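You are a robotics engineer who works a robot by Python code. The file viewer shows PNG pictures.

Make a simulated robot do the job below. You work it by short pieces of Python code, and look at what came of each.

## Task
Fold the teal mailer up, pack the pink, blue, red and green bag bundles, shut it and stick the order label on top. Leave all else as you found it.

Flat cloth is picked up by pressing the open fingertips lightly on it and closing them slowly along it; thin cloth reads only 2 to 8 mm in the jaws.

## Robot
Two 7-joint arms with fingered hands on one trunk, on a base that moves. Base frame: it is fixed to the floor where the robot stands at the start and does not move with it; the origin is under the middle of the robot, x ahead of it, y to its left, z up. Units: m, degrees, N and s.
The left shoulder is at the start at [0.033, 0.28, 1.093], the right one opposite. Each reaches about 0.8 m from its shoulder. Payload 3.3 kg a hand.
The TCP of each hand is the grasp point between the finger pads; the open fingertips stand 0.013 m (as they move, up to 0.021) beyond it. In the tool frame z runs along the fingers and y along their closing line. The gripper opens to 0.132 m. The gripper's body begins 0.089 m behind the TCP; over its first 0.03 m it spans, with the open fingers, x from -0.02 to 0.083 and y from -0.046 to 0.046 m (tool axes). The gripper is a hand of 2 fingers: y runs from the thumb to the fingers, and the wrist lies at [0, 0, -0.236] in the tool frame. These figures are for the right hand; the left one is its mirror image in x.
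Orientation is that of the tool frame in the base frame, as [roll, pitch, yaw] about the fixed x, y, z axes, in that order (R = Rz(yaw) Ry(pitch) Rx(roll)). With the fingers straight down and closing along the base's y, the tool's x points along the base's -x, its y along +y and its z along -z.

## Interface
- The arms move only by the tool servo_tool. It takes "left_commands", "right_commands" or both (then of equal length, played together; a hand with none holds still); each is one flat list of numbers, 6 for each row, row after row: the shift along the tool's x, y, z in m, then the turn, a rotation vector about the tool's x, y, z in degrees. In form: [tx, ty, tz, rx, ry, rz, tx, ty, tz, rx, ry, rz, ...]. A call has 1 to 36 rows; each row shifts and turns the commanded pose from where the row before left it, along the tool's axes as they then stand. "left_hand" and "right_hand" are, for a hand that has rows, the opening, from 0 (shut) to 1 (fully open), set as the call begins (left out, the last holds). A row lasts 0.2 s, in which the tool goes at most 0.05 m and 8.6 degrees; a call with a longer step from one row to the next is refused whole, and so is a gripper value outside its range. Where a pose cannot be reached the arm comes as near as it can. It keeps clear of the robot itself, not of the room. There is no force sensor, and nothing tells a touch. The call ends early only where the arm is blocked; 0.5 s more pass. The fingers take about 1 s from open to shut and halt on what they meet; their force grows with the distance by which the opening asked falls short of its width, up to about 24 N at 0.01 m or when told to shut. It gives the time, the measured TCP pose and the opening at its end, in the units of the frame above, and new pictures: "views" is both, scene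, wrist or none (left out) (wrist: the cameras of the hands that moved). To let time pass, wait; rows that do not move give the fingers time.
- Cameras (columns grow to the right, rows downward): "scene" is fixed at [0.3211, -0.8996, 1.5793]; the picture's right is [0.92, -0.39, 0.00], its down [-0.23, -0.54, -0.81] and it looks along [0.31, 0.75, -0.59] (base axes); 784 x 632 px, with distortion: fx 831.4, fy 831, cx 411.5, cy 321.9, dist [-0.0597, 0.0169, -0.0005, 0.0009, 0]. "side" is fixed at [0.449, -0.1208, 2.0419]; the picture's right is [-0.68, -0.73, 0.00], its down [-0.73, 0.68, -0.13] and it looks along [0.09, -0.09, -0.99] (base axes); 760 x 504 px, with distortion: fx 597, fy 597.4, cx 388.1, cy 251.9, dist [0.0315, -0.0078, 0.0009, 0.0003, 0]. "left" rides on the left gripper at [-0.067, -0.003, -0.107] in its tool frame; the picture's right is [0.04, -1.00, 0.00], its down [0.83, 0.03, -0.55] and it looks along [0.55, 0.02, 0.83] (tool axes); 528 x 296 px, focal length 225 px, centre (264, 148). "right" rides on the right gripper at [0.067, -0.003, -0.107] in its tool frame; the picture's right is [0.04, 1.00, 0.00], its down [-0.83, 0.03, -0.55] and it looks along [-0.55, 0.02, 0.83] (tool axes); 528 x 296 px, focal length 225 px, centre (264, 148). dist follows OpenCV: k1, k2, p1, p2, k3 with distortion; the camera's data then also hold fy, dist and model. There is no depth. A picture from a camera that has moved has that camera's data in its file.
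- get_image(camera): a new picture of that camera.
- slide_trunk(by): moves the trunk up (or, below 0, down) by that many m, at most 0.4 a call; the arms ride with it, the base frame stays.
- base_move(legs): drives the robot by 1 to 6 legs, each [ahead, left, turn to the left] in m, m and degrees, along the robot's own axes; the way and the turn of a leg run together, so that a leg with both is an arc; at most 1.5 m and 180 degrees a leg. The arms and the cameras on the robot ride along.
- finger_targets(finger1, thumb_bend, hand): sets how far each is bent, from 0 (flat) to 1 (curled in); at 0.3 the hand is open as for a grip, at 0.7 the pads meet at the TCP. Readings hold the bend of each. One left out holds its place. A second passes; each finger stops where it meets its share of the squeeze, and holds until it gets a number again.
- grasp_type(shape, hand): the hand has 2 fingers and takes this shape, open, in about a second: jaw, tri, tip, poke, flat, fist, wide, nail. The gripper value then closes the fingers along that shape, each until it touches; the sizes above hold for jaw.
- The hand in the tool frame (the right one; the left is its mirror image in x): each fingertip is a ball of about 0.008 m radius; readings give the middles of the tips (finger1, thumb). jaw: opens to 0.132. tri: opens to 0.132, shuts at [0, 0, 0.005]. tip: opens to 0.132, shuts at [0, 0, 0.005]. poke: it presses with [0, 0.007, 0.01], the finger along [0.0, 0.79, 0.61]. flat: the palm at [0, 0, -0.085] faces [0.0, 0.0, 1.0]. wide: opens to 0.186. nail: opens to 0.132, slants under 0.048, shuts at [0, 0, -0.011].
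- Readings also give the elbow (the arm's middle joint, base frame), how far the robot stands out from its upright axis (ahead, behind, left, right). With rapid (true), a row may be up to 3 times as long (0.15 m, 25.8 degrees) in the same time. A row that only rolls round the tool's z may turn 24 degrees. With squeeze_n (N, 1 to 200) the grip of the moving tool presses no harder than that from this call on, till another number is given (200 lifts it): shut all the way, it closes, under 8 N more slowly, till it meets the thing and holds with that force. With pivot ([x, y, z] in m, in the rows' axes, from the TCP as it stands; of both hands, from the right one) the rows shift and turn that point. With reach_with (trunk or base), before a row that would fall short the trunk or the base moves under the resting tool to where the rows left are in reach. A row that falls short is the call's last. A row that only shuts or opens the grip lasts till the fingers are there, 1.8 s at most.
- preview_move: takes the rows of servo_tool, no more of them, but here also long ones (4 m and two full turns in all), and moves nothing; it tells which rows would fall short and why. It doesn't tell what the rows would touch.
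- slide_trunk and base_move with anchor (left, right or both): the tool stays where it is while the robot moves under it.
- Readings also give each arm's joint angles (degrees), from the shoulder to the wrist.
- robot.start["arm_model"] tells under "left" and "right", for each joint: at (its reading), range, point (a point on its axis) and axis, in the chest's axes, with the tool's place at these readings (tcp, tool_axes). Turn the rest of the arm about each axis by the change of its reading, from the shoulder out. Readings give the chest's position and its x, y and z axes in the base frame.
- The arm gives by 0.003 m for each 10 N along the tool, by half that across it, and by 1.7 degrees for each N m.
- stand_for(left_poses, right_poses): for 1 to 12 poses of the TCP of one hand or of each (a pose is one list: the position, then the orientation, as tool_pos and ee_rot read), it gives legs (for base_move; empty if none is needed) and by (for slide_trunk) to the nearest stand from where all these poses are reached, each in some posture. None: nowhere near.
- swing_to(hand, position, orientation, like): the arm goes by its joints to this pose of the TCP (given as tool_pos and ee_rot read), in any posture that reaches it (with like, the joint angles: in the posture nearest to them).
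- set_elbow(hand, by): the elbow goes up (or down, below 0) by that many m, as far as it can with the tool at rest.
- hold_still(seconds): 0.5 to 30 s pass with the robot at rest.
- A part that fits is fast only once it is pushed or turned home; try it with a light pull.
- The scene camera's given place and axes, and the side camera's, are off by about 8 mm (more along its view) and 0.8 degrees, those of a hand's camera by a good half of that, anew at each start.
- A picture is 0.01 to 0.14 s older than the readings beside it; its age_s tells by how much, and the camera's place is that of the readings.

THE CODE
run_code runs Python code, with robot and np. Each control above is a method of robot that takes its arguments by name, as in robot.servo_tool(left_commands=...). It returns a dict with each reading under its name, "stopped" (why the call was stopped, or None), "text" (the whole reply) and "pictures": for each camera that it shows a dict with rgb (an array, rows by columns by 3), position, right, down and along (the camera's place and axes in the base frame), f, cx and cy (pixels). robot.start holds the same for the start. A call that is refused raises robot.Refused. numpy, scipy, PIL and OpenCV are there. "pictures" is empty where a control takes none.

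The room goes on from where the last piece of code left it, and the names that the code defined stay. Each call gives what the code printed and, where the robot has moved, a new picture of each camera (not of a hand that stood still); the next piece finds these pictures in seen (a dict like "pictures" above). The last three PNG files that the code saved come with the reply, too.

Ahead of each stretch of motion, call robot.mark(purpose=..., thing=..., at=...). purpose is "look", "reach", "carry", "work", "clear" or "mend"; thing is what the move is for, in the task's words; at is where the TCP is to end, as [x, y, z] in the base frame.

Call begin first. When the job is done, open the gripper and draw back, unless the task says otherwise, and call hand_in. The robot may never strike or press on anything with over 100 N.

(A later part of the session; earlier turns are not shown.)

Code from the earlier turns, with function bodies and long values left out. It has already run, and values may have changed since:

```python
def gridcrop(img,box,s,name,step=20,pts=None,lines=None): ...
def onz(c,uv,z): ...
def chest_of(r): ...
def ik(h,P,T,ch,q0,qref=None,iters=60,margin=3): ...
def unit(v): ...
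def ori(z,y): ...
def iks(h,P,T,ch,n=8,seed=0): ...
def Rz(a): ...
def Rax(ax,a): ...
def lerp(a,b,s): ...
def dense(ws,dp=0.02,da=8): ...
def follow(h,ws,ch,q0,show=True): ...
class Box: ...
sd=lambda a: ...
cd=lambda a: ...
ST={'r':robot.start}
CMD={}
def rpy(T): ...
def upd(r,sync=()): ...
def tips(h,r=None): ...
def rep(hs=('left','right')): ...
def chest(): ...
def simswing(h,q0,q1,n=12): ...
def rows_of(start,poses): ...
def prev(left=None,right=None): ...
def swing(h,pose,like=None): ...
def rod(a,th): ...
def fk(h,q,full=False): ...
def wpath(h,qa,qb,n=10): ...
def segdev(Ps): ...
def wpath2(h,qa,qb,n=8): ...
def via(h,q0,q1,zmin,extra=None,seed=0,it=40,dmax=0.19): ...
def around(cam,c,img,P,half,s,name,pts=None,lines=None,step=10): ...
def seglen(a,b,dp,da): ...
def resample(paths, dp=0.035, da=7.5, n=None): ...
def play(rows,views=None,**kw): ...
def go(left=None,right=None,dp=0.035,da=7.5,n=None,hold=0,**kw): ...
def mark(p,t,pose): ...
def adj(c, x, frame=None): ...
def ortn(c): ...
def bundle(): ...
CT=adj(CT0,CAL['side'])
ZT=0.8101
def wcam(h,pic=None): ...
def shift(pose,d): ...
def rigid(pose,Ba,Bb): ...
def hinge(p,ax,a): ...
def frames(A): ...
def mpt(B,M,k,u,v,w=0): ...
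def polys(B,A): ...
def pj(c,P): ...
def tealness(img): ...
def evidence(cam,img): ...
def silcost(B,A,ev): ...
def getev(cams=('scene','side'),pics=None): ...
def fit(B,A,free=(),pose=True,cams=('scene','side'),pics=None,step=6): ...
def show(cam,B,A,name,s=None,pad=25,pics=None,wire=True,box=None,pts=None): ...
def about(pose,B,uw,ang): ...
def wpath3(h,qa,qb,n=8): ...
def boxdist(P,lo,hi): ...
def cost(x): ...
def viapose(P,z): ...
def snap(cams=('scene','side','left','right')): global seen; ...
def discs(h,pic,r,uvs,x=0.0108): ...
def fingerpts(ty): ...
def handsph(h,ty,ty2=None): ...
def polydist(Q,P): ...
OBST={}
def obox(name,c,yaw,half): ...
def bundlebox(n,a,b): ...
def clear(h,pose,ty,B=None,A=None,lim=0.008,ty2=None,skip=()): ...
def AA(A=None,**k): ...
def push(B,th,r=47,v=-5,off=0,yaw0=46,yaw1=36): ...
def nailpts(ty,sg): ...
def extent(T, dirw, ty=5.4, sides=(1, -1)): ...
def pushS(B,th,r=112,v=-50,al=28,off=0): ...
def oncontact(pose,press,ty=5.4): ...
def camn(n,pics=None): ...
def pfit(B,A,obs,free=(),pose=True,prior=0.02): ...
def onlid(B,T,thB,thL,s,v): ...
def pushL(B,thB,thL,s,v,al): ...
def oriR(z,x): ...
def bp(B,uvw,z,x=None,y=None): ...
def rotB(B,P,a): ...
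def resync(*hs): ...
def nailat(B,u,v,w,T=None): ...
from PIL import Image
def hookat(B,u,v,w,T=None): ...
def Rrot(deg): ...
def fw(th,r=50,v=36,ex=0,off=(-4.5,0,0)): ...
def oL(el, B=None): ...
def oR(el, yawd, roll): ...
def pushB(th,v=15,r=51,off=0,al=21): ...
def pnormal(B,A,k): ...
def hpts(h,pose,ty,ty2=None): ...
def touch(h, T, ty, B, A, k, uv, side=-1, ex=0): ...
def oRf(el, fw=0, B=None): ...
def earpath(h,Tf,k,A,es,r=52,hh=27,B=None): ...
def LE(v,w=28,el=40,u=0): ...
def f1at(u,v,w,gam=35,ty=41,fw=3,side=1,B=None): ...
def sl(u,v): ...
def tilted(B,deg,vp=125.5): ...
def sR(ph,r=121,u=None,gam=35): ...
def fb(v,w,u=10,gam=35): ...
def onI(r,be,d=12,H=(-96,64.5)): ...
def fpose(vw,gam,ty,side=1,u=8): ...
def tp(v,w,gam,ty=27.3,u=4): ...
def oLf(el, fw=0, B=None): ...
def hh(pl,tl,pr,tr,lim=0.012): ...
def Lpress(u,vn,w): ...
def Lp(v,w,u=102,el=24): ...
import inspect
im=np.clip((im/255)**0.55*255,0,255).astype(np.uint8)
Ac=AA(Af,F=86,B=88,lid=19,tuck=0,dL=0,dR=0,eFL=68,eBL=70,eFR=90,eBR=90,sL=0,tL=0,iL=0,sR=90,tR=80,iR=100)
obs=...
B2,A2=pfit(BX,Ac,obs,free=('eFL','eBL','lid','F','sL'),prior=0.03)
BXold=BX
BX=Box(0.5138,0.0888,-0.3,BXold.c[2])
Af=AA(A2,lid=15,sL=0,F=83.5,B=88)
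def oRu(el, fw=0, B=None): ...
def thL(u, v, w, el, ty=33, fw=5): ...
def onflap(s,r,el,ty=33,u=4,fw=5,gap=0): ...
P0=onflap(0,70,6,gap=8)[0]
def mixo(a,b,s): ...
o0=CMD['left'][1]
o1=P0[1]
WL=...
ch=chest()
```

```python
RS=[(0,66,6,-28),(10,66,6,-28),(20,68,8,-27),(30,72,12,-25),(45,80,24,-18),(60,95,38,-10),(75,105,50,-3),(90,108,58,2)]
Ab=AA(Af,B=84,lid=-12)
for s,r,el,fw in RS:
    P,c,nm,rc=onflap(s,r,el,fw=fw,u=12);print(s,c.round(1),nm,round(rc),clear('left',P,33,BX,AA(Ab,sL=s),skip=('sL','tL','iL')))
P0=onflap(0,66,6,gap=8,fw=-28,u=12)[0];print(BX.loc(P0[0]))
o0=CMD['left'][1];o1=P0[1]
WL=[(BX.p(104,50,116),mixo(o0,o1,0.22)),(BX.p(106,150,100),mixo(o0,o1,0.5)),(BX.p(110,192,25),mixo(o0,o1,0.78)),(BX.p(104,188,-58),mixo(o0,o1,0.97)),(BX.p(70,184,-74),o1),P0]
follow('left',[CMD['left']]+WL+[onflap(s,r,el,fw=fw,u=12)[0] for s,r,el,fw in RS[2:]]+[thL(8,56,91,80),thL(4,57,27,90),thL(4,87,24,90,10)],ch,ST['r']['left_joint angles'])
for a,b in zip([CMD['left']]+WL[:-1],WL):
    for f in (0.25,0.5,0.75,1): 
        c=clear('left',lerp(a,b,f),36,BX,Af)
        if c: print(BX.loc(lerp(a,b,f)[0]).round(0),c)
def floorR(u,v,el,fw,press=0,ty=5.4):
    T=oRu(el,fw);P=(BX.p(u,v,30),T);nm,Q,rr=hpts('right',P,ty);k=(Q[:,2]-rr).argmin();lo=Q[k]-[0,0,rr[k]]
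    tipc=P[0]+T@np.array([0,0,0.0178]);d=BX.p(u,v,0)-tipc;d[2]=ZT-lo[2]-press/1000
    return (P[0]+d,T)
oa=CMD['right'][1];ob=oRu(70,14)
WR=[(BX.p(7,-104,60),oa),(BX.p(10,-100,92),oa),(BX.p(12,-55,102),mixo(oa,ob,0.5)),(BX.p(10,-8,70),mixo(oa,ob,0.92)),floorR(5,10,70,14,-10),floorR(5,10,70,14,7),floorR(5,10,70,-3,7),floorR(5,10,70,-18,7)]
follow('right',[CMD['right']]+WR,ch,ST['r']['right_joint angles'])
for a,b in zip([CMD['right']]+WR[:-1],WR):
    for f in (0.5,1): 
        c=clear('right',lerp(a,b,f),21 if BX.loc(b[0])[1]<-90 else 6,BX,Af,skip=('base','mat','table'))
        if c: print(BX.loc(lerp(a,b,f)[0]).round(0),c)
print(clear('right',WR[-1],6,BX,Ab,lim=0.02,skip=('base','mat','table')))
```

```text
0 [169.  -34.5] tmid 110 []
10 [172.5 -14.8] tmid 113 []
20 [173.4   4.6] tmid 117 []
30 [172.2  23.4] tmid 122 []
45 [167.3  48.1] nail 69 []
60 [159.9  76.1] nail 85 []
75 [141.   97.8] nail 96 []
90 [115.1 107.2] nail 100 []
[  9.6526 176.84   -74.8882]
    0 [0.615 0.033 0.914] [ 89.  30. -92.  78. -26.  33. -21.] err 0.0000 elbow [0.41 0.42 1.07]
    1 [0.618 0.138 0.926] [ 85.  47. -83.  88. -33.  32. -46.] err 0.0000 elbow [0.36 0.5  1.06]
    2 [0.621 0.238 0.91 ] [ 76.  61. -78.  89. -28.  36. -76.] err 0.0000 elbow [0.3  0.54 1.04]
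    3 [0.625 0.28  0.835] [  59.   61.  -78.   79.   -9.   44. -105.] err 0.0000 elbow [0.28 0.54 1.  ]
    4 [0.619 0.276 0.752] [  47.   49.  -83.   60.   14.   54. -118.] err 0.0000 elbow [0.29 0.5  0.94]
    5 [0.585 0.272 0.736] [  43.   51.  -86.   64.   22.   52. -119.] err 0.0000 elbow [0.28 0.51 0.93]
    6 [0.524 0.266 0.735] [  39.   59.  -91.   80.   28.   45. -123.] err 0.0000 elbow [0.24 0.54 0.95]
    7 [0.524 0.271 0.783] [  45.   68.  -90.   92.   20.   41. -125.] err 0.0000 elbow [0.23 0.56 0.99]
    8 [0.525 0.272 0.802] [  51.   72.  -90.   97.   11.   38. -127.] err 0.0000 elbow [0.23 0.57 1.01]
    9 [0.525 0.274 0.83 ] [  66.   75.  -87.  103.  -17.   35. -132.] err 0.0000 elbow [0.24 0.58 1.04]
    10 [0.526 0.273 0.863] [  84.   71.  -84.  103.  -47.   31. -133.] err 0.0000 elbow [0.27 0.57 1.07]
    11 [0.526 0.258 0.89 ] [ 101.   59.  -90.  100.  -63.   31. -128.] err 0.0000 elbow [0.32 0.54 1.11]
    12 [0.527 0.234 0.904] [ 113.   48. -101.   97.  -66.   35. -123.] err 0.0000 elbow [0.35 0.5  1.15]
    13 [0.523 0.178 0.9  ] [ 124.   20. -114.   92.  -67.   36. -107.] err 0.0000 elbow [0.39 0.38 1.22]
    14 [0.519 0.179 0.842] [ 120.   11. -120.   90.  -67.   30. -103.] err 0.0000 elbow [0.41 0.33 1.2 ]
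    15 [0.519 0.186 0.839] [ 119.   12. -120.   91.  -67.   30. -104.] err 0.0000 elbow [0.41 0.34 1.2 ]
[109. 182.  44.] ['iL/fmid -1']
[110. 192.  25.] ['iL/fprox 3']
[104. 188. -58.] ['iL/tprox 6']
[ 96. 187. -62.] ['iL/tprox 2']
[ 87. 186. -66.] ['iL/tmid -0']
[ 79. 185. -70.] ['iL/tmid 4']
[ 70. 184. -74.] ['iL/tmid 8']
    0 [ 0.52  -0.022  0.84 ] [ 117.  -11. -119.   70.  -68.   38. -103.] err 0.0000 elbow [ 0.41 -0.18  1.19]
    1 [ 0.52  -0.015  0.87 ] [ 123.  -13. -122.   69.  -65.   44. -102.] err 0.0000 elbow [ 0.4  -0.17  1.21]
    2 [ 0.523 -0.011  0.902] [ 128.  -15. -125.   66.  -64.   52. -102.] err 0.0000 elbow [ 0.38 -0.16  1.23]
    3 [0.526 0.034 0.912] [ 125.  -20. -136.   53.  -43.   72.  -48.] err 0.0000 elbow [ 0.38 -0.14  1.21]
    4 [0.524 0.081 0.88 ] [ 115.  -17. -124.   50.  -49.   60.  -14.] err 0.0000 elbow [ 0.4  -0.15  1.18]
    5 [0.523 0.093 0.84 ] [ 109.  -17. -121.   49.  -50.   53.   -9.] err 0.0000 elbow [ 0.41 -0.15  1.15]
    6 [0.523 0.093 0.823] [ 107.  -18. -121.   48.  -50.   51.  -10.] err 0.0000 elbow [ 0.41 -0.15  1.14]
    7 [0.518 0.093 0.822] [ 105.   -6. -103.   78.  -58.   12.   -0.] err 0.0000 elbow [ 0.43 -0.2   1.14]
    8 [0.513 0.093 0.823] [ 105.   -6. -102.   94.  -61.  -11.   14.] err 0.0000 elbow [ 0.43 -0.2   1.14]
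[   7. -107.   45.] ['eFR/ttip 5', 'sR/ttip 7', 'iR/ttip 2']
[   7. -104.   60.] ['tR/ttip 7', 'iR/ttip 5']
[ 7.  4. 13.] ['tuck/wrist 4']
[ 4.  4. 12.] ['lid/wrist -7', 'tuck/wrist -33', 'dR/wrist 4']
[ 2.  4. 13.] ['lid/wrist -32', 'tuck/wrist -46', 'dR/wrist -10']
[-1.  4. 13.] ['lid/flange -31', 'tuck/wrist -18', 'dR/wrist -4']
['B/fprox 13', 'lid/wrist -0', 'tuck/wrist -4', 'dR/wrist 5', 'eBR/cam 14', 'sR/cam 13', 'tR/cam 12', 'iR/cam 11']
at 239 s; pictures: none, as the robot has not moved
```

```python
WL=[(BX.p(104,50,118),mixo(o0,o1,0.2)),(BX.p(116,150,106),mixo(o0,o1,0.45)),(BX.p(126,196,30),mixo(o0,o1,0.75)),(BX.p(120,194,-66),mixo(o0,o1,0.97)),(BX.p(80,187,-80),o1),P0]
for a,b in zip([CMD['left']]+WL[:-1],WL):
    for f in (0.25,0.5,0.75,1): 
        c=clear('left',lerp(a,b,f),38,BX,Af,lim=0.01)
        if c: print(BX.loc(lerp(a,b,f)[0]).round(0),c)
WR1=[(BX.p(8,-103,52),oa),(BX.p(12,-100,94),oa)]
mark('clear','teal mailer: right wall',WR1[-1])
r=go(left=[lerp(CMD['left'],WL[0],0.6),WL[0]],right=WR1,dp=0.02,left_hand=0.27,squeeze_n=200)
rep()
s=snap()
Image.fromarray(np.vstack([s['right']['rgb'],s['left']['rgb']])).resize((1056,1184),Image.BICUBIC).save('a.png')
show('side',BX,Af,'b.png',wire=False)
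```

```text
[ 90. 189. -77.] ['iL/tmid 10']
[ 27. 179. -76.] ['iL/tmid 9']
[ 10. 177. -75.] ['iL/tmid 8']
left [0.6181 0.1388 0.9273]  dev mm [ 0.   0.5 -0.8] deg [ 0.4 -0.   0.2] gap 0.0487 q [94.8, 47.1, -99.5, 88.1, -20.4, 34.7, -36.8] tips [[-0.0004, 0.0333, 0.0055], [0.0003, -0.0329, 0.0049]]
right [ 0.5242 -0.0092  0.8834]  dev mm [ -1.1   2.1 -20.7] deg [ 0.7 -0.1  0. ] gap 0.026 q [120.5, -14.1, -117.0, 62.1, -74.2, 43.0, -109.0] tips [[-0.0002, 0.021, 0.0053], [0.0004, -0.0223, 0.0047]]
at 241 s; pictures: scene, right, left, side, a.png, b.png
```

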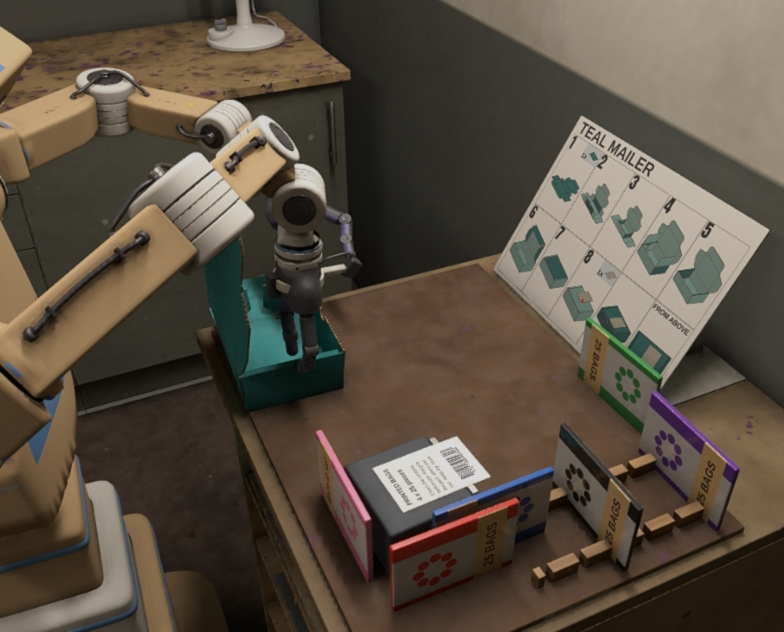

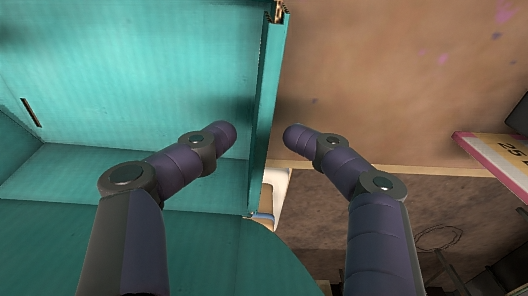

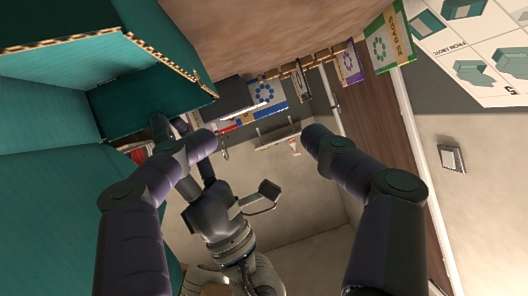

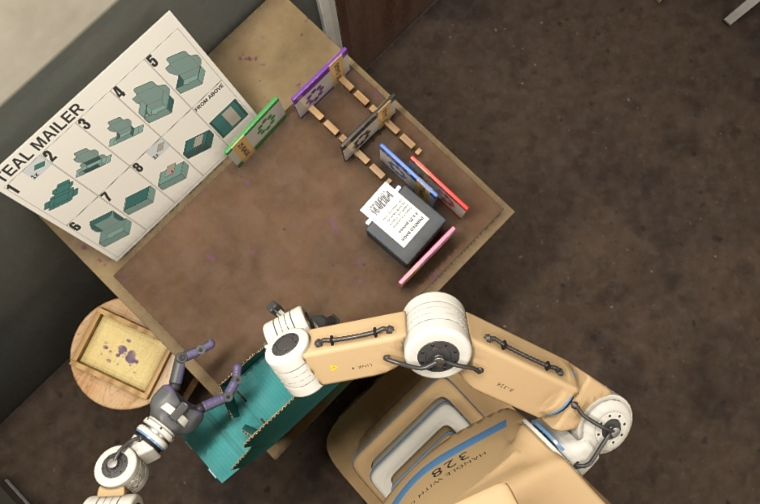

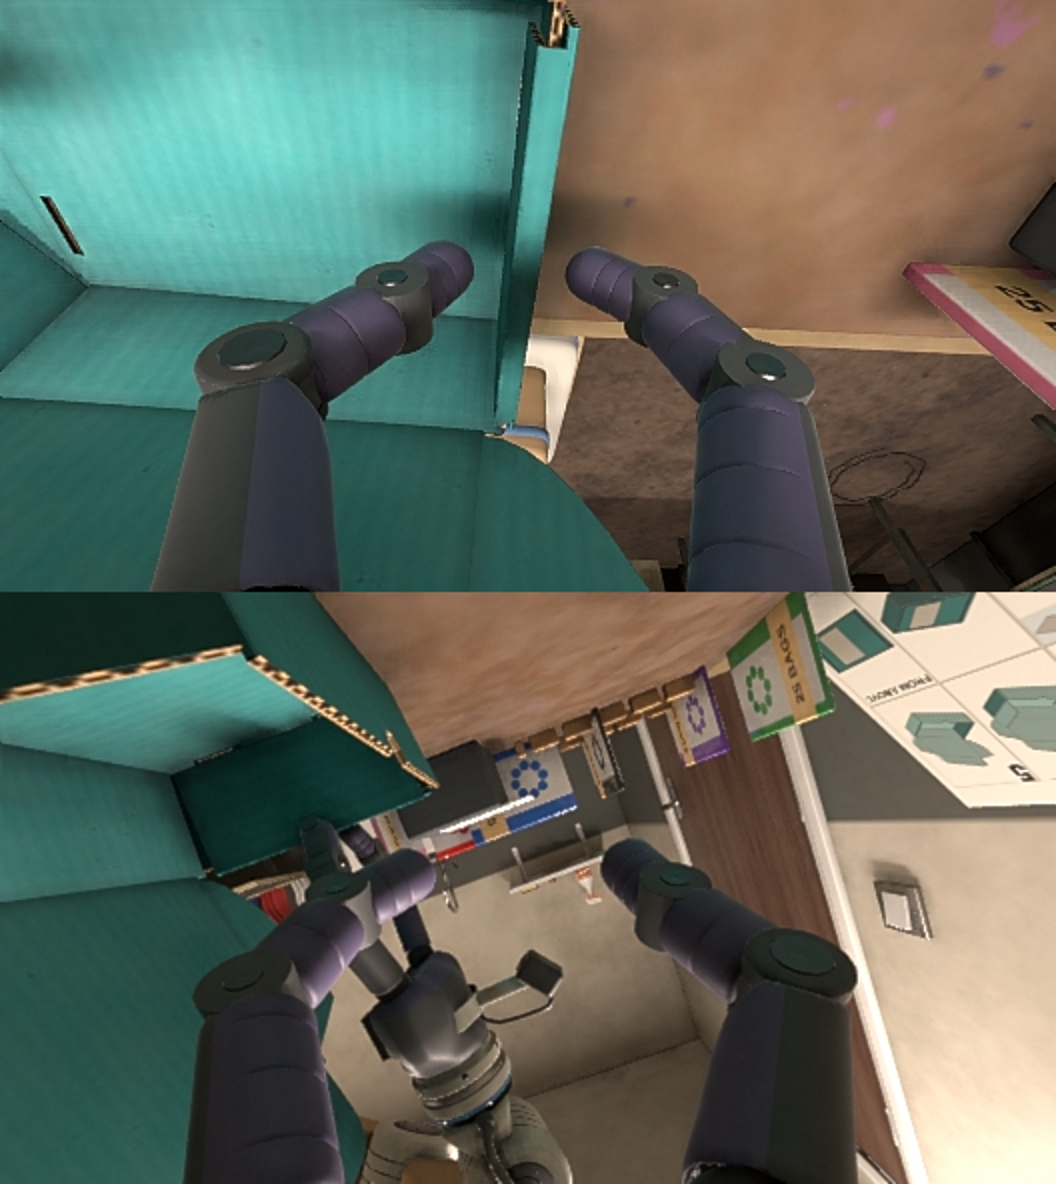

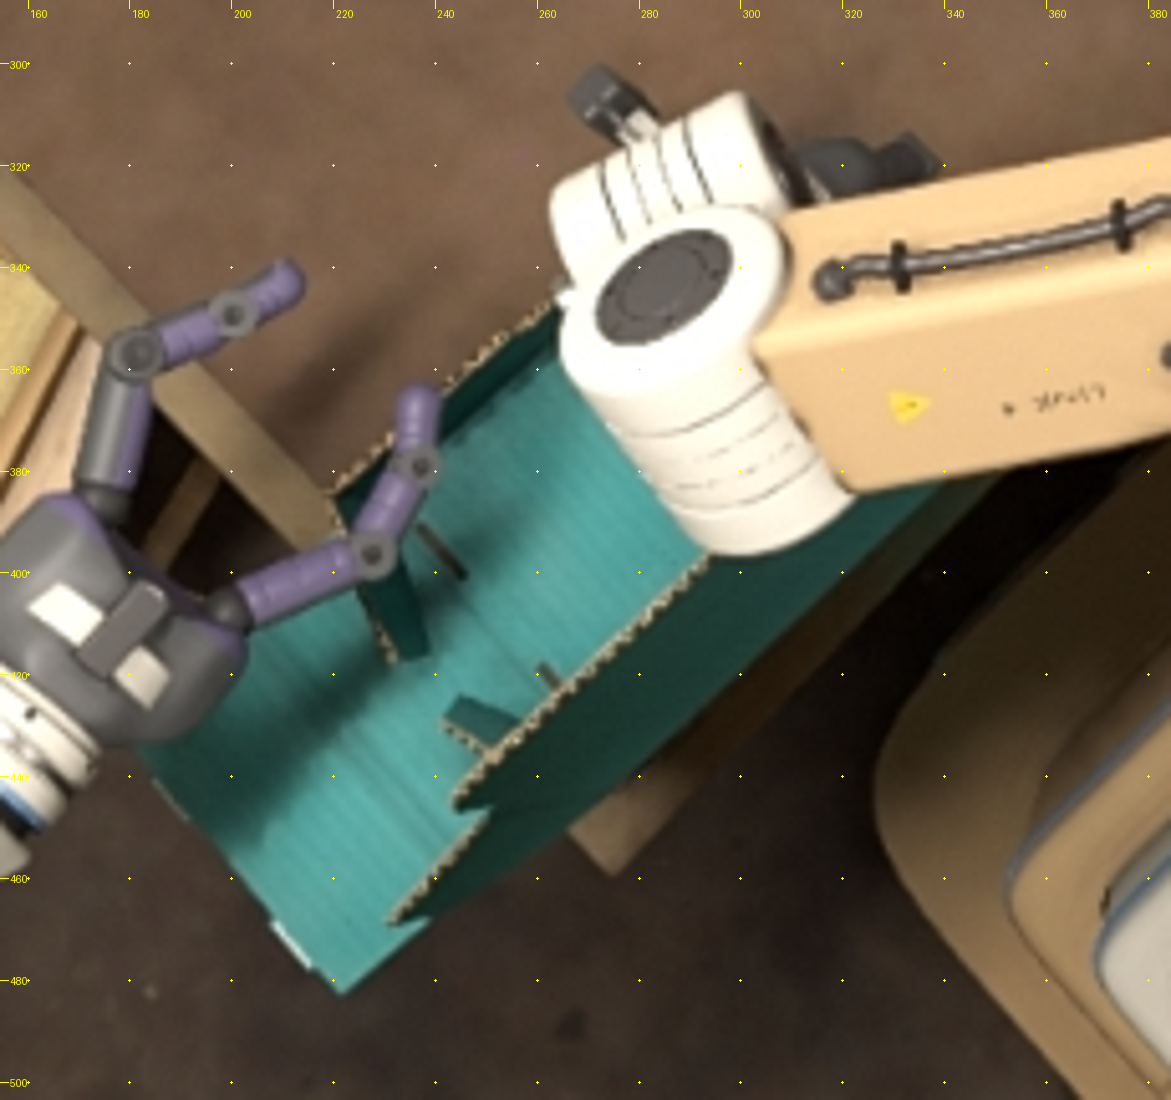

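```python
print(r['text'])
g=robot.get_image(camera='right');print(g['text'])
im=seen['left']['rgb'].astype(float);im=np.clip((im/255)**0.6*255,0,255).astype(np.uint8)
gridcrop(im,(70,50,230,150),8,'a.png',step=20)
gridcrop(seen['right']['rgb'],(220,0,300,170),7,'b.png',step=20)
```

```text
clock: 241.1
left_tool_pos: [0.6181, 0.1388, 0.9273]
left_ee_rot: [-142.8, -59.1, -120.3]
left_finger_gap: 0.0487
left_shape: wide
left_bend: [0.55, 0.55]
left_fingertips: [[-0.0004, 0.0333, 0.0055], [0.0003, -0.0329, 0.0049]]
left_joint angles: [94.8, 47.1, -99.5, 88.1, -20.4, 34.7, -36.8]
left_elbow: [0.3581, 0.4927, 1.0921]
right_tool_pos: [0.5242, -0.0092, 0.8834]
right_ee_rot: [179.8, 4.9, 3.8]
right_finger_gap: 0.026
right_shape: jaw
right_bend: [0.62, 0.63]
right_fingertips: [[-0.0002, 0.021, 0.0053], [0.0004, -0.0223, 0.0047]]
right_joint angles: [120.5, -14.1, -117.0, 62.1, -74.2, 43.0, -109.0]
right_elbow: [0.3957, -0.1648, 1.2047]
right hand out of reach, approached as far as the arm can: row 6 (row 6: the arm would meet the robot's body; short by 0.018 m and 0.0 degrees)
left joints allow a turn about the tool's z of: [160.0, -240.0]
right joints allow a turn about the tool's z of: [290.0, -20.0]
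trunk travel left (down, up): [-0.376, 0.385]
robot x, y, heading: [0.1025, 0.0175, -0.3]
stands out: [0.572, 0.302, 0.545, 0.341]
chest position: [0.1243, 0.0208, 1.0933]
chest axes: [[0.9977, 0.0025, -0.0677], [-0.0026, 1.0, -0.0017], [0.0677, 0.0018, 0.9977]]
taken
at 241 s; pictures: a.png, b.png
```

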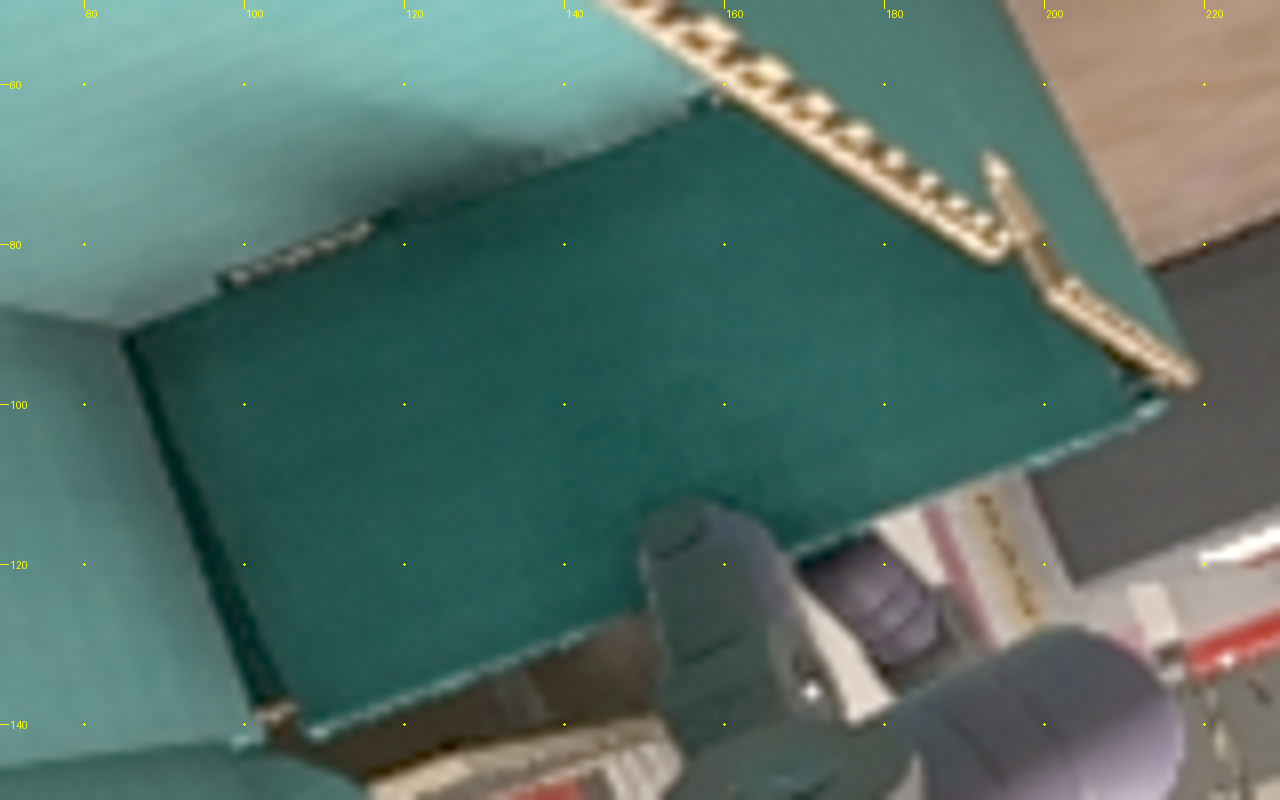

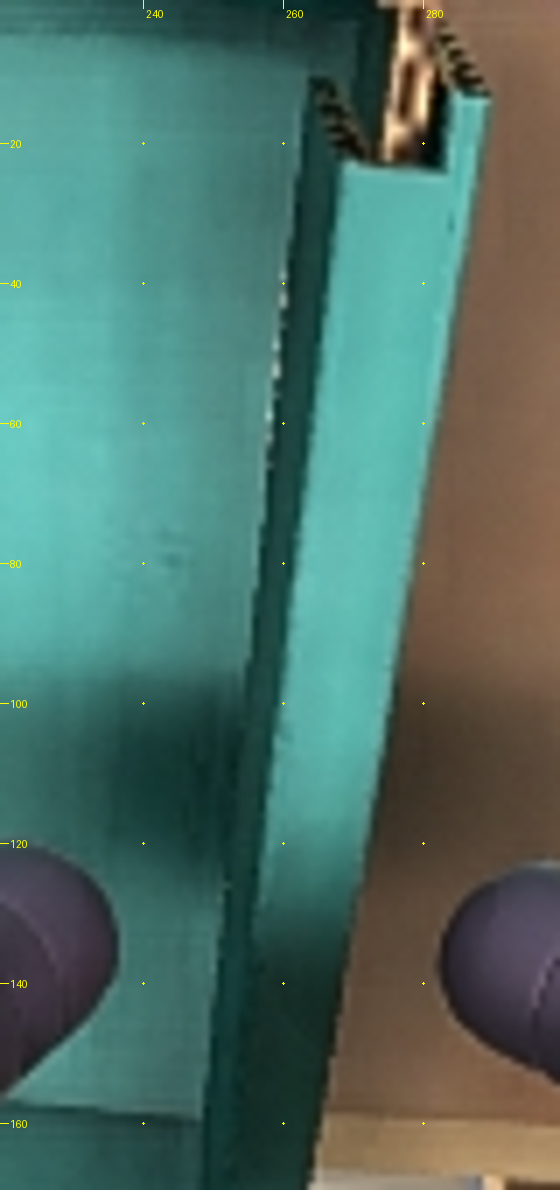

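```python
c=wcam('right',seen['right']);print('cam',BX.loc(c['pos']).round(1))
for nm,uv,w in [('outer top front, outer face',(289.3,13),63.3),('strip inner front',(268,23.5),65),('inner bottom front',(263.6,8.5),3),('tab',(260,39),0),('tab',(257.8,63),0),('bottom back',(248.7,159),2),('left slot',(22.5,99),0),('left slot',(40,126.5),0)]:
    print(nm,BX.loc(onz(c,uv,ZT+w/1000)).round(1))
def play(rows,views=None,**kw):
    n=len(next(iter(rows.values())));i=0
    while i<n:
        k=dict(kw) if i==0 else {a:b for a,b in kw.items() if not a.endswith('_hand')}
        for h,ps in rows.items(): k[h+'_commands']=rows_of(CMD[h],ps[i:i+36])
        r=upd(robot.servo_tool(**k))
        for h,ps in rows.items(): CMD[h]=ps[i:i+36][-1]
        bad=[l for l in r['text'].split('\n') if 'short' in l or 'block' in l or 'out of reach' in l]
        if r.get('stopped') or bad:
            print('!!',bad,r.get('stopped'));return r
        i+=36
    return r
CMD['right']=(CMD['right'][0]+np.array([0,0,-0.018]),CMD['right'][1])
r=robot.preview_move(right_commands=[0,0,0,0,0,0]);print(r['text'])
ob=oRu(66,12)
WR=[(BX.p(12,-96,86),mixo(oa,oRf(76,8,BX),1)),(BX.p(12,-55,98),mixo(oRf(66,8,BX),ob,0.4)),(BX.p(10,-8,72),mixo(oRf(66,8,BX),ob,0.88)),floorR(5,10,68,12,-10),floorR(5,10,68,12,7),floorR(5,10,68,-3,7),floorR(5,10,68,-18,7)]
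prev(right=WR)
follow('right',[CMD['right']]+WR,chest(),ST['r']['right_joint angles'])
for a,b in zip([CMD['right']]+WR[:-1],WR):
    for f in (0.25,0.5,0.75,1): 
        c=clear('right',lerp(a,b,f),15 if BX.loc(b[0])[1]<-90 else 6,BX,AA(Af,lid=12),skip=('base','mat','table'),lim=0.01)
        if c: print(BX.loc(lerp(a,b,f)[0]).round(0),c)
```

```text
cam [ 85.  -90.4 176.4]
outer top front, outer face [  72.3 -104.3   63.3]
strip inner front [ 67.5 -95.6  65. ]
inner bottom front [ 66.1 -94.4   3. ]
tab [ 46.8 -94.2   0. ]
tab [ 29.7 -94.3   0. ]
bottom back [-66.6 -94.9   2. ]
left slot [-22.6  98.8   0. ]
left slot [-50.   97.5   0. ]
every row is in reach
right fingertips at the last pose, as now bent (base frame): [[0.524, -0.031, 0.88], [0.521, 0.012, 0.88]]
every row is in reach
right fingertips at the last pose, as now bent (base frame): [[0.493, 0.099, 0.814], [0.534, 0.094, 0.826]]
    0 [ 0.525 -0.011  0.886] [ 124.  -15. -123.   63.  -67.   49. -105.] err 0.0000 elbow [ 0.39 -0.16  1.21]
    1 [ 0.525 -0.007  0.896] [ 120.    1. -114.   74.  -60.   43. -100.] err 0.0000 elbow [ 0.41 -0.24  1.21]
    2 [0.526 0.034 0.908] [ 115.    2. -106.   71.  -60.   41.  -65.] err 0.0000 elbow [ 0.42 -0.24  1.19]
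    3 [0.524 0.081 0.882] [ 111.   -8. -108.   58.  -59.   44.  -24.] err 0.0000 elbow [ 0.42 -0.19  1.17]
    4 [0.523 0.092 0.84 ] [ 107.  -13. -113.   53.  -56.   44.  -14.] err 0.0000 elbow [ 0.42 -0.17  1.14]
    5 [0.523 0.092 0.823] [ 105.  -14. -113.   52.  -55.   42.  -14.] err 0.0000 elbow [ 0.42 -0.16  1.13]
    6 [0.518 0.092 0.822] [ 103.   -4. -101.   79.  -57.   10.   -2.] err 0.0000 elbow [ 0.43 -0.21  1.13]
    7 [0.513 0.092 0.823] [ 104.   -4. -101.   95.  -60.  -13.   12.] err 0.0000 elbow [ 0.43 -0.21  1.14]
[ 12. -99.  79.] ['sR/ftip 6', 'tR/ftip 6', 'iR/ttip 8']
[ 12. -98.  81.] ['sR/ftip 6', 'tR/ftip 7', 'iR/ftip 9']
[ 12. -97.  83.] ['sR/ftip 7', 'tR/ftip 7', 'iR/ftip 9']
[ 12. -96.  86.] ['sR/ftip 7', 'tR/ftip 8', 'iR/ftip 9']
[ 6.  3. 12.] ['tuck/wrist 10']
[ 5.  3. 12.] ['tuck/wrist -7']
[ 4.  3. 12.] ['lid/wrist -2', 'tuck/wrist -23', 'dR/wrist 3']
[ 3.  3. 12.] ['lid/wrist -15', 'tuck/wrist -39', 'dR/wrist -8']
[ 2.  3. 13.] ['lid/wrist -30', 'tuck/wrist -55', 'dR/wrist -16']
[ 1.  4. 13.] ['lid/wrist -39', 'tuck/wrist -40', 'dR/wrist -19', 'iR/cam 10']
[-1.  4. 13.] ['B/fprox 9', 'lid/flange -35', 'tuck/wrist -25', 'dR/wrist -14', 'sR/cam 9', 'tR/cam 9', 'iR/cam 8']
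at 241 s; pictures: scene, side
```

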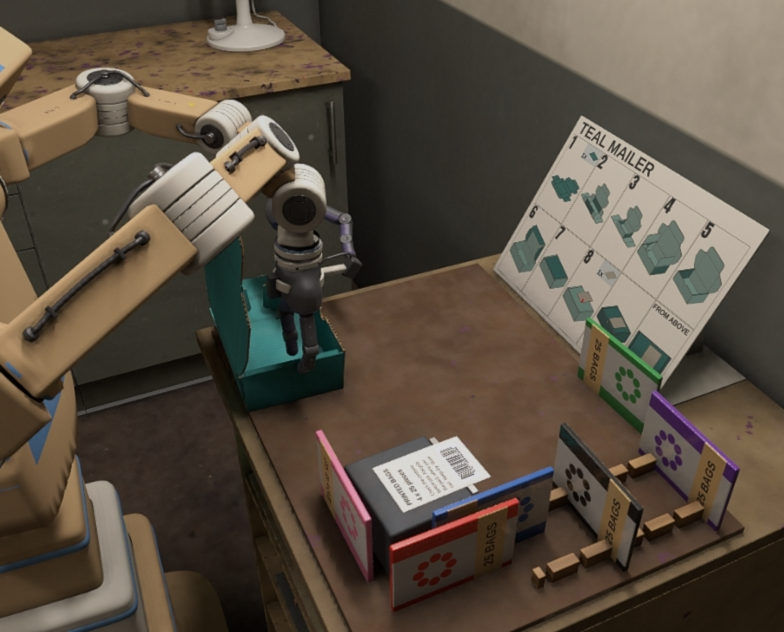

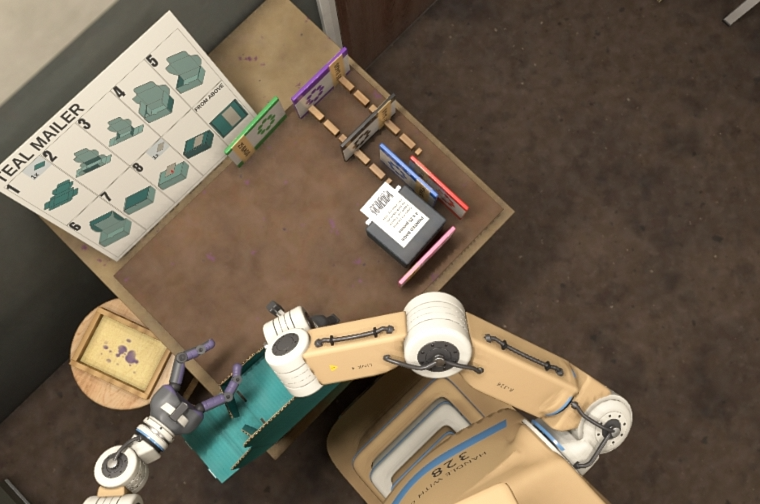

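```python
CMD['right']=(np.array([0.5235,-0.0101,0.885]),CMD['right'][1])
R1=(BX.p(12,-93,90),oRf(76,8,BX))
WR=[(BX.p(12,-55,98),mixo(oRf(66,8,BX),ob,0.4)),(BX.p(10,-8,72),mixo(oRf(66,8,BX),ob,0.88)),floorR(6,10,68,12,-10),floorR(6,10,68,12,7),floorR(6,10,68,-3,7),floorR(6,10,68,-17,7)]
L1=lerp(WL[0],WL[1],0.6)
WL2=[lerp(WL[1],WL[2],0.25),WL[2],WL[3],WL[4],lerp(WL[4],P0,0.5),P0]
for a,b in zip([CMD['left'],L1]+WL2[:-1],[L1]+WL2):
    for f in (0.25,0.5,0.75,1): 
        c=clear('left',lerp(a,b,f),33,BX,Af,lim=0.008)
        if c: print(BX.loc(lerp(a,b,f)[0]).round(0),c)
pv=prev(left=[L1]+WL2,right=[R1]+WR)
if 'every row' in pv['text']:
    mark('reach','teal mailer: hold the floor, get under the left flap',P0)
    r=go(left=[L1],right=[R1])
    r=go(left=WL2,right=WR,right_hand=0,dp=0.03)
    rep();print([BX.loc(p).round(1) for p in tips('left')],[BX.loc(p).round(1) for p in tips('right')])
    s=snap()
    Image.fromarray(np.vstack([s['right']['rgb'],s['left']['rgb']])).resize((1056,1184),Image.BICUBIC).save('a.png')
    show('side',BX,Ab,'b.png',wire=True)
```

```text
every row is in reach
left fingertips at the last pose, as now bent (base frame): [[0.527, 0.264, 0.703], [0.527, 0.258, 0.769]]
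right fingertips at the last pose, as now bent (base frame): [[0.495, 0.098, 0.815], [0.537, 0.093, 0.827]]
left [0.5247 0.2655 0.7359]  dev mm [ 0.3 -0.1  0.7] deg [ 0.2  0.1 -0.1] gap 0.0485 q [46.1, 57.7, -104.4, 77.2, 39.5, 43.0, -115.6] tips [[-0.0004, 0.0333, 0.0055], [0.0003, -0.0329, 0.0049]]
right [0.5137 0.0944 0.8281]  dev mm [-0.9  2.   4.8] deg [ 1.1 -0.1 -0.1] gap 0.0 q [98.3, -2.2, -94.0, 93.9, -64.9, -15.6, 8.1] tips [[0.0003, 0.0062, 0.0037], [0.0007, -0.003, 0.0041]]
[array([  12.8,  175.7, -107.8]), array([ 12.1, 168.8, -42. ])] [array([-5. ,  7.4, 13. ]), array([ 3.9,  6.1, 14.9])]
at 247 s; pictures: scene, right, left, side, a.png, b.png
```

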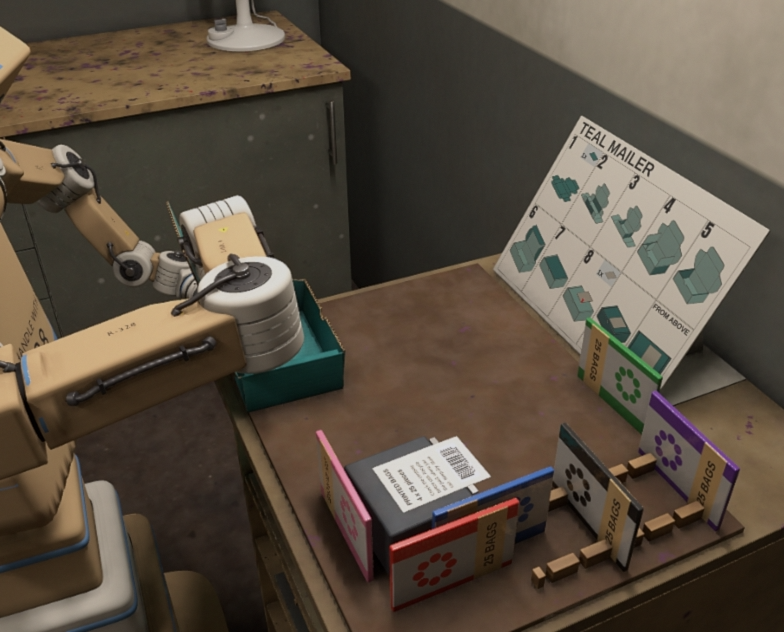

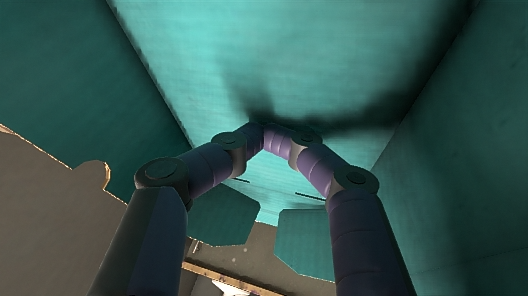

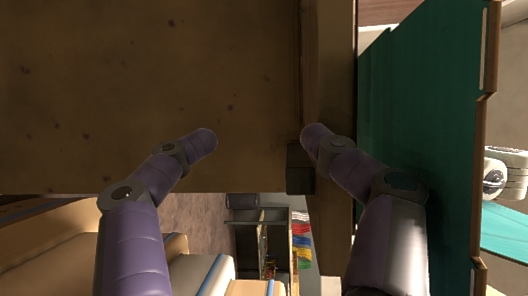

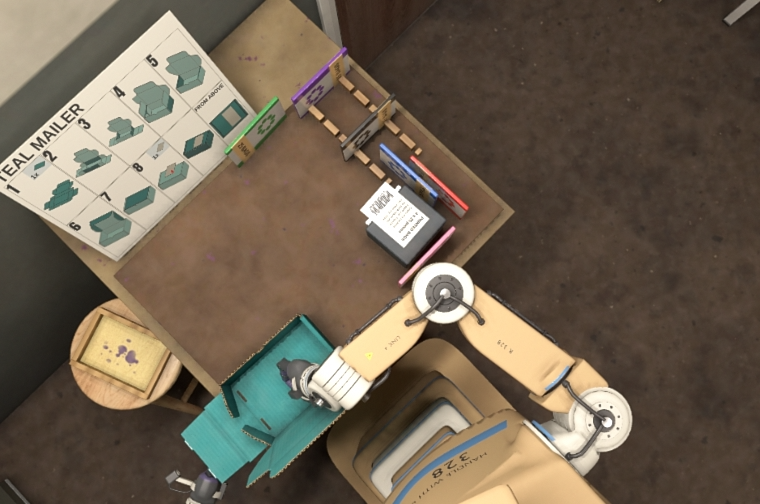

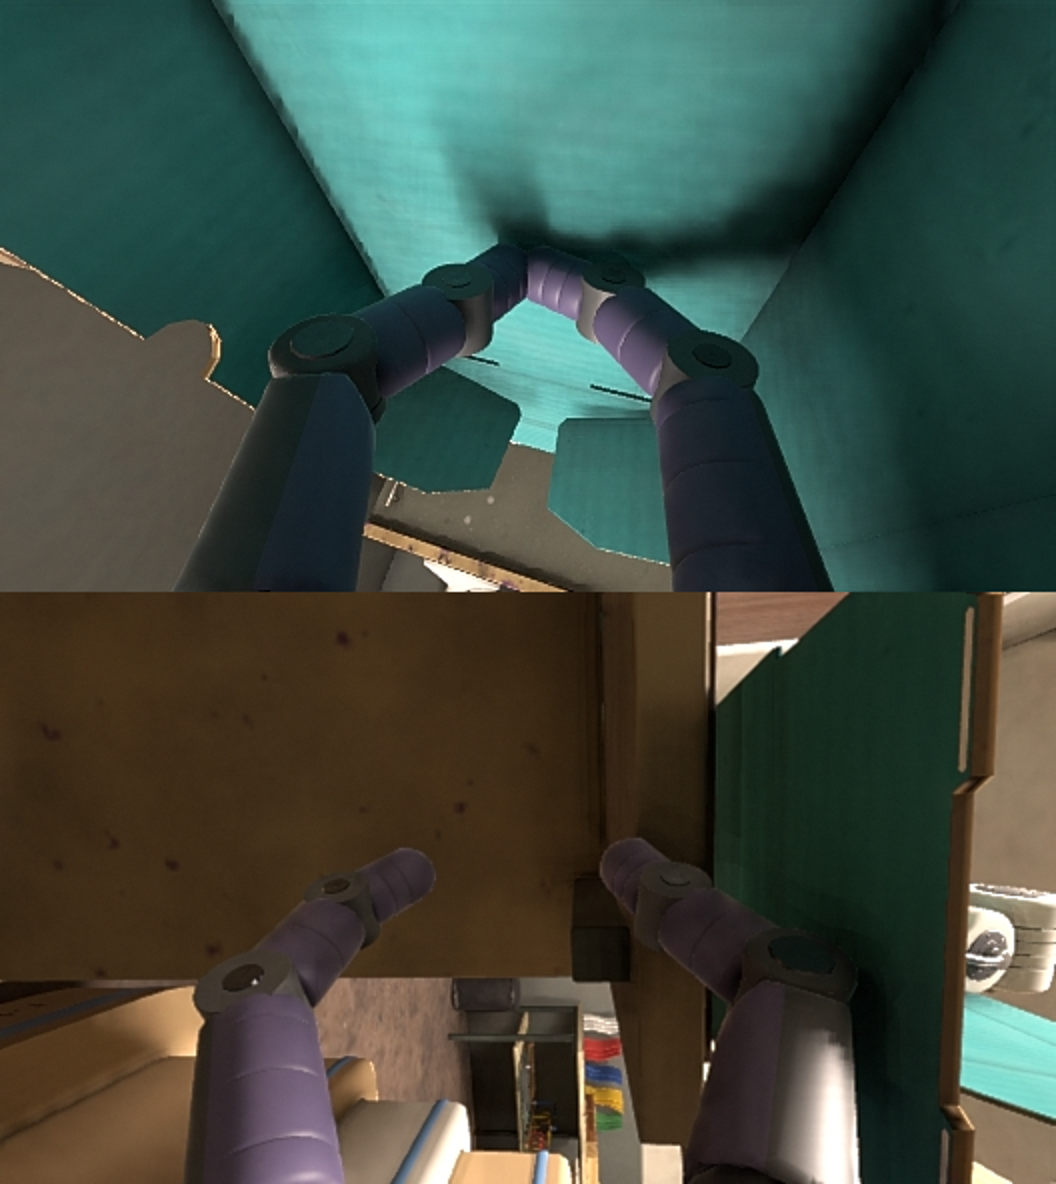

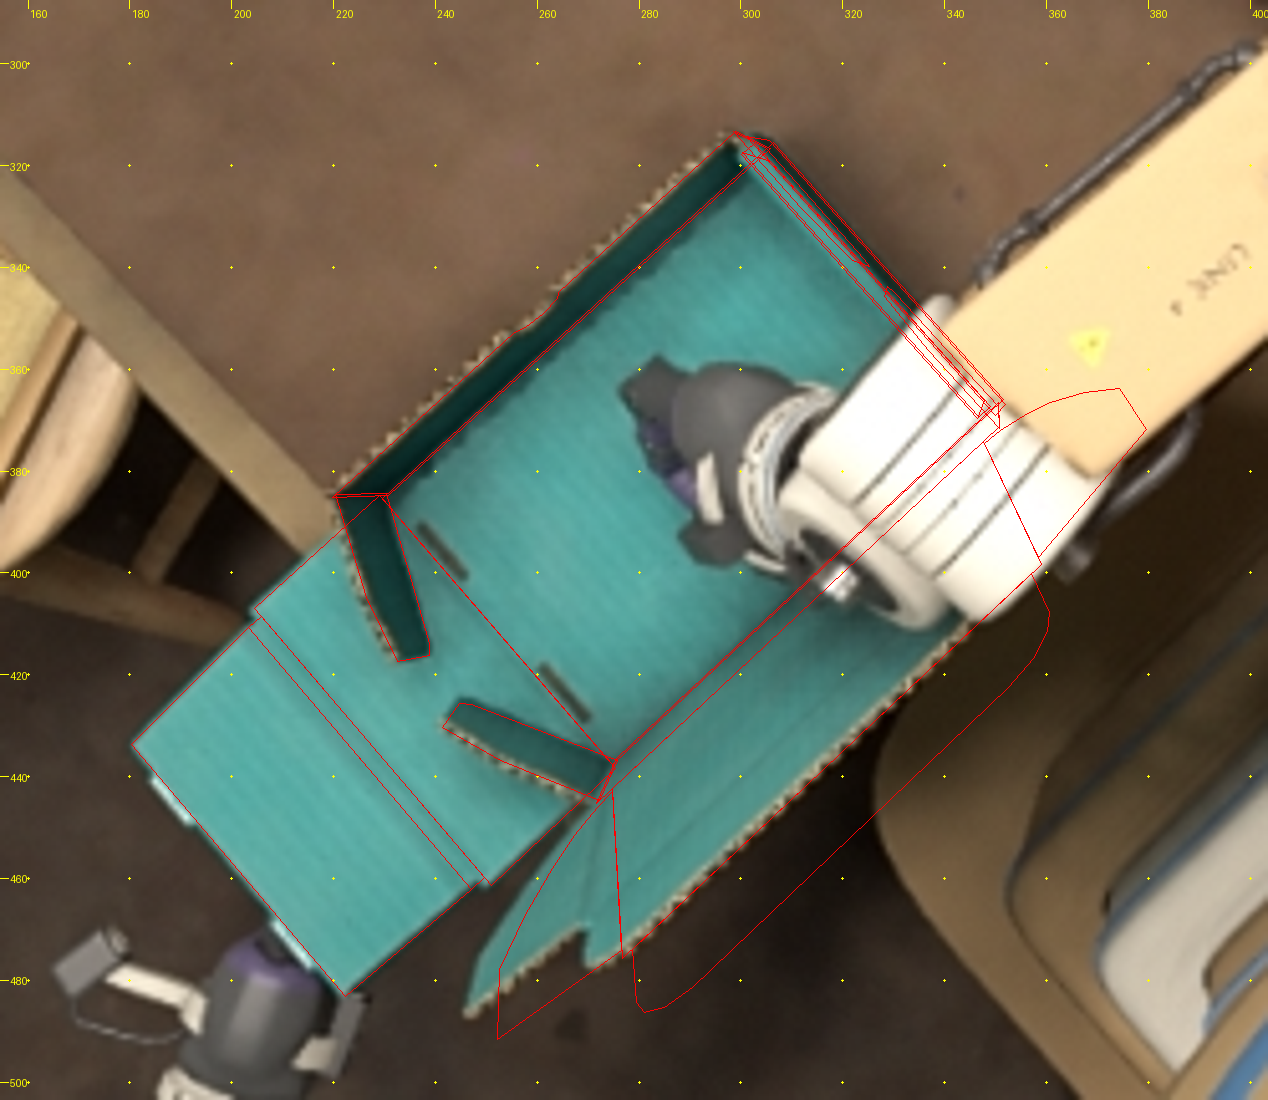

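```python
def flapP(s):
    a=np.array(RS,float);r_,el,fw=[np.interp(s,a[:,0],a[:,i]) for i in (1,2,3)]
    return onflap(s,r_,el,fw=fw,u=12)[0]
HR=floorR(6,10,68,-17,10)
W=[flapP(0),flapP(12),flapP(24)]
mark('work','teal mailer: fold the left side wall up',flapP(90))
r=go(left=W,right=[HR]*3,dp=0.009)
rep();print([BX.loc(p).round(1) for p in tips('left')],[BX.loc(p).round(1) for p in tips('right')])
s=snap()
Image.fromarray(np.vstack([s['right']['rgb'],s['left']['rgb']])).resize((1056,1184),Image.BICUBIC).save('a.png')
Ab=AA(Af,B=85,lid=-4,F=82.5,sL=24)
show('side',BX,Ab,'b.png',wire=True)
```

```text
left [0.5245 0.2718 0.7916]  dev mm [-0.1 -0.4  1.2] deg [0.1 0.1 0.2] gap 0.049 q [62.4, 67.9, -112.8, 92.7, 29.0, 38.3, -119.3] tips [[-0.0004, 0.0333, 0.0055], [0.0001, -0.0339, 0.0048]]
right [0.5128 0.0941 0.8259]  dev mm [-1.8  1.7  5.6] deg [ 1.1 -0.2 -0.2] gap 0.0 q [98.3, -2.2, -93.9, 94.1, -64.9, -15.8, 8.2] tips [[-0.0004, 0.0052, 0.0036], [0.0, -0.0038, 0.0037]]
[array([ 12.5, 184. , -52.1]), array([ 11.9, 173. ,  14.2])] [array([-4.9,  7.6, 11.4]), array([ 3.7,  6.2, 13.6])]
at 249 s; pictures: scene, left, side, a.png, b.png
```

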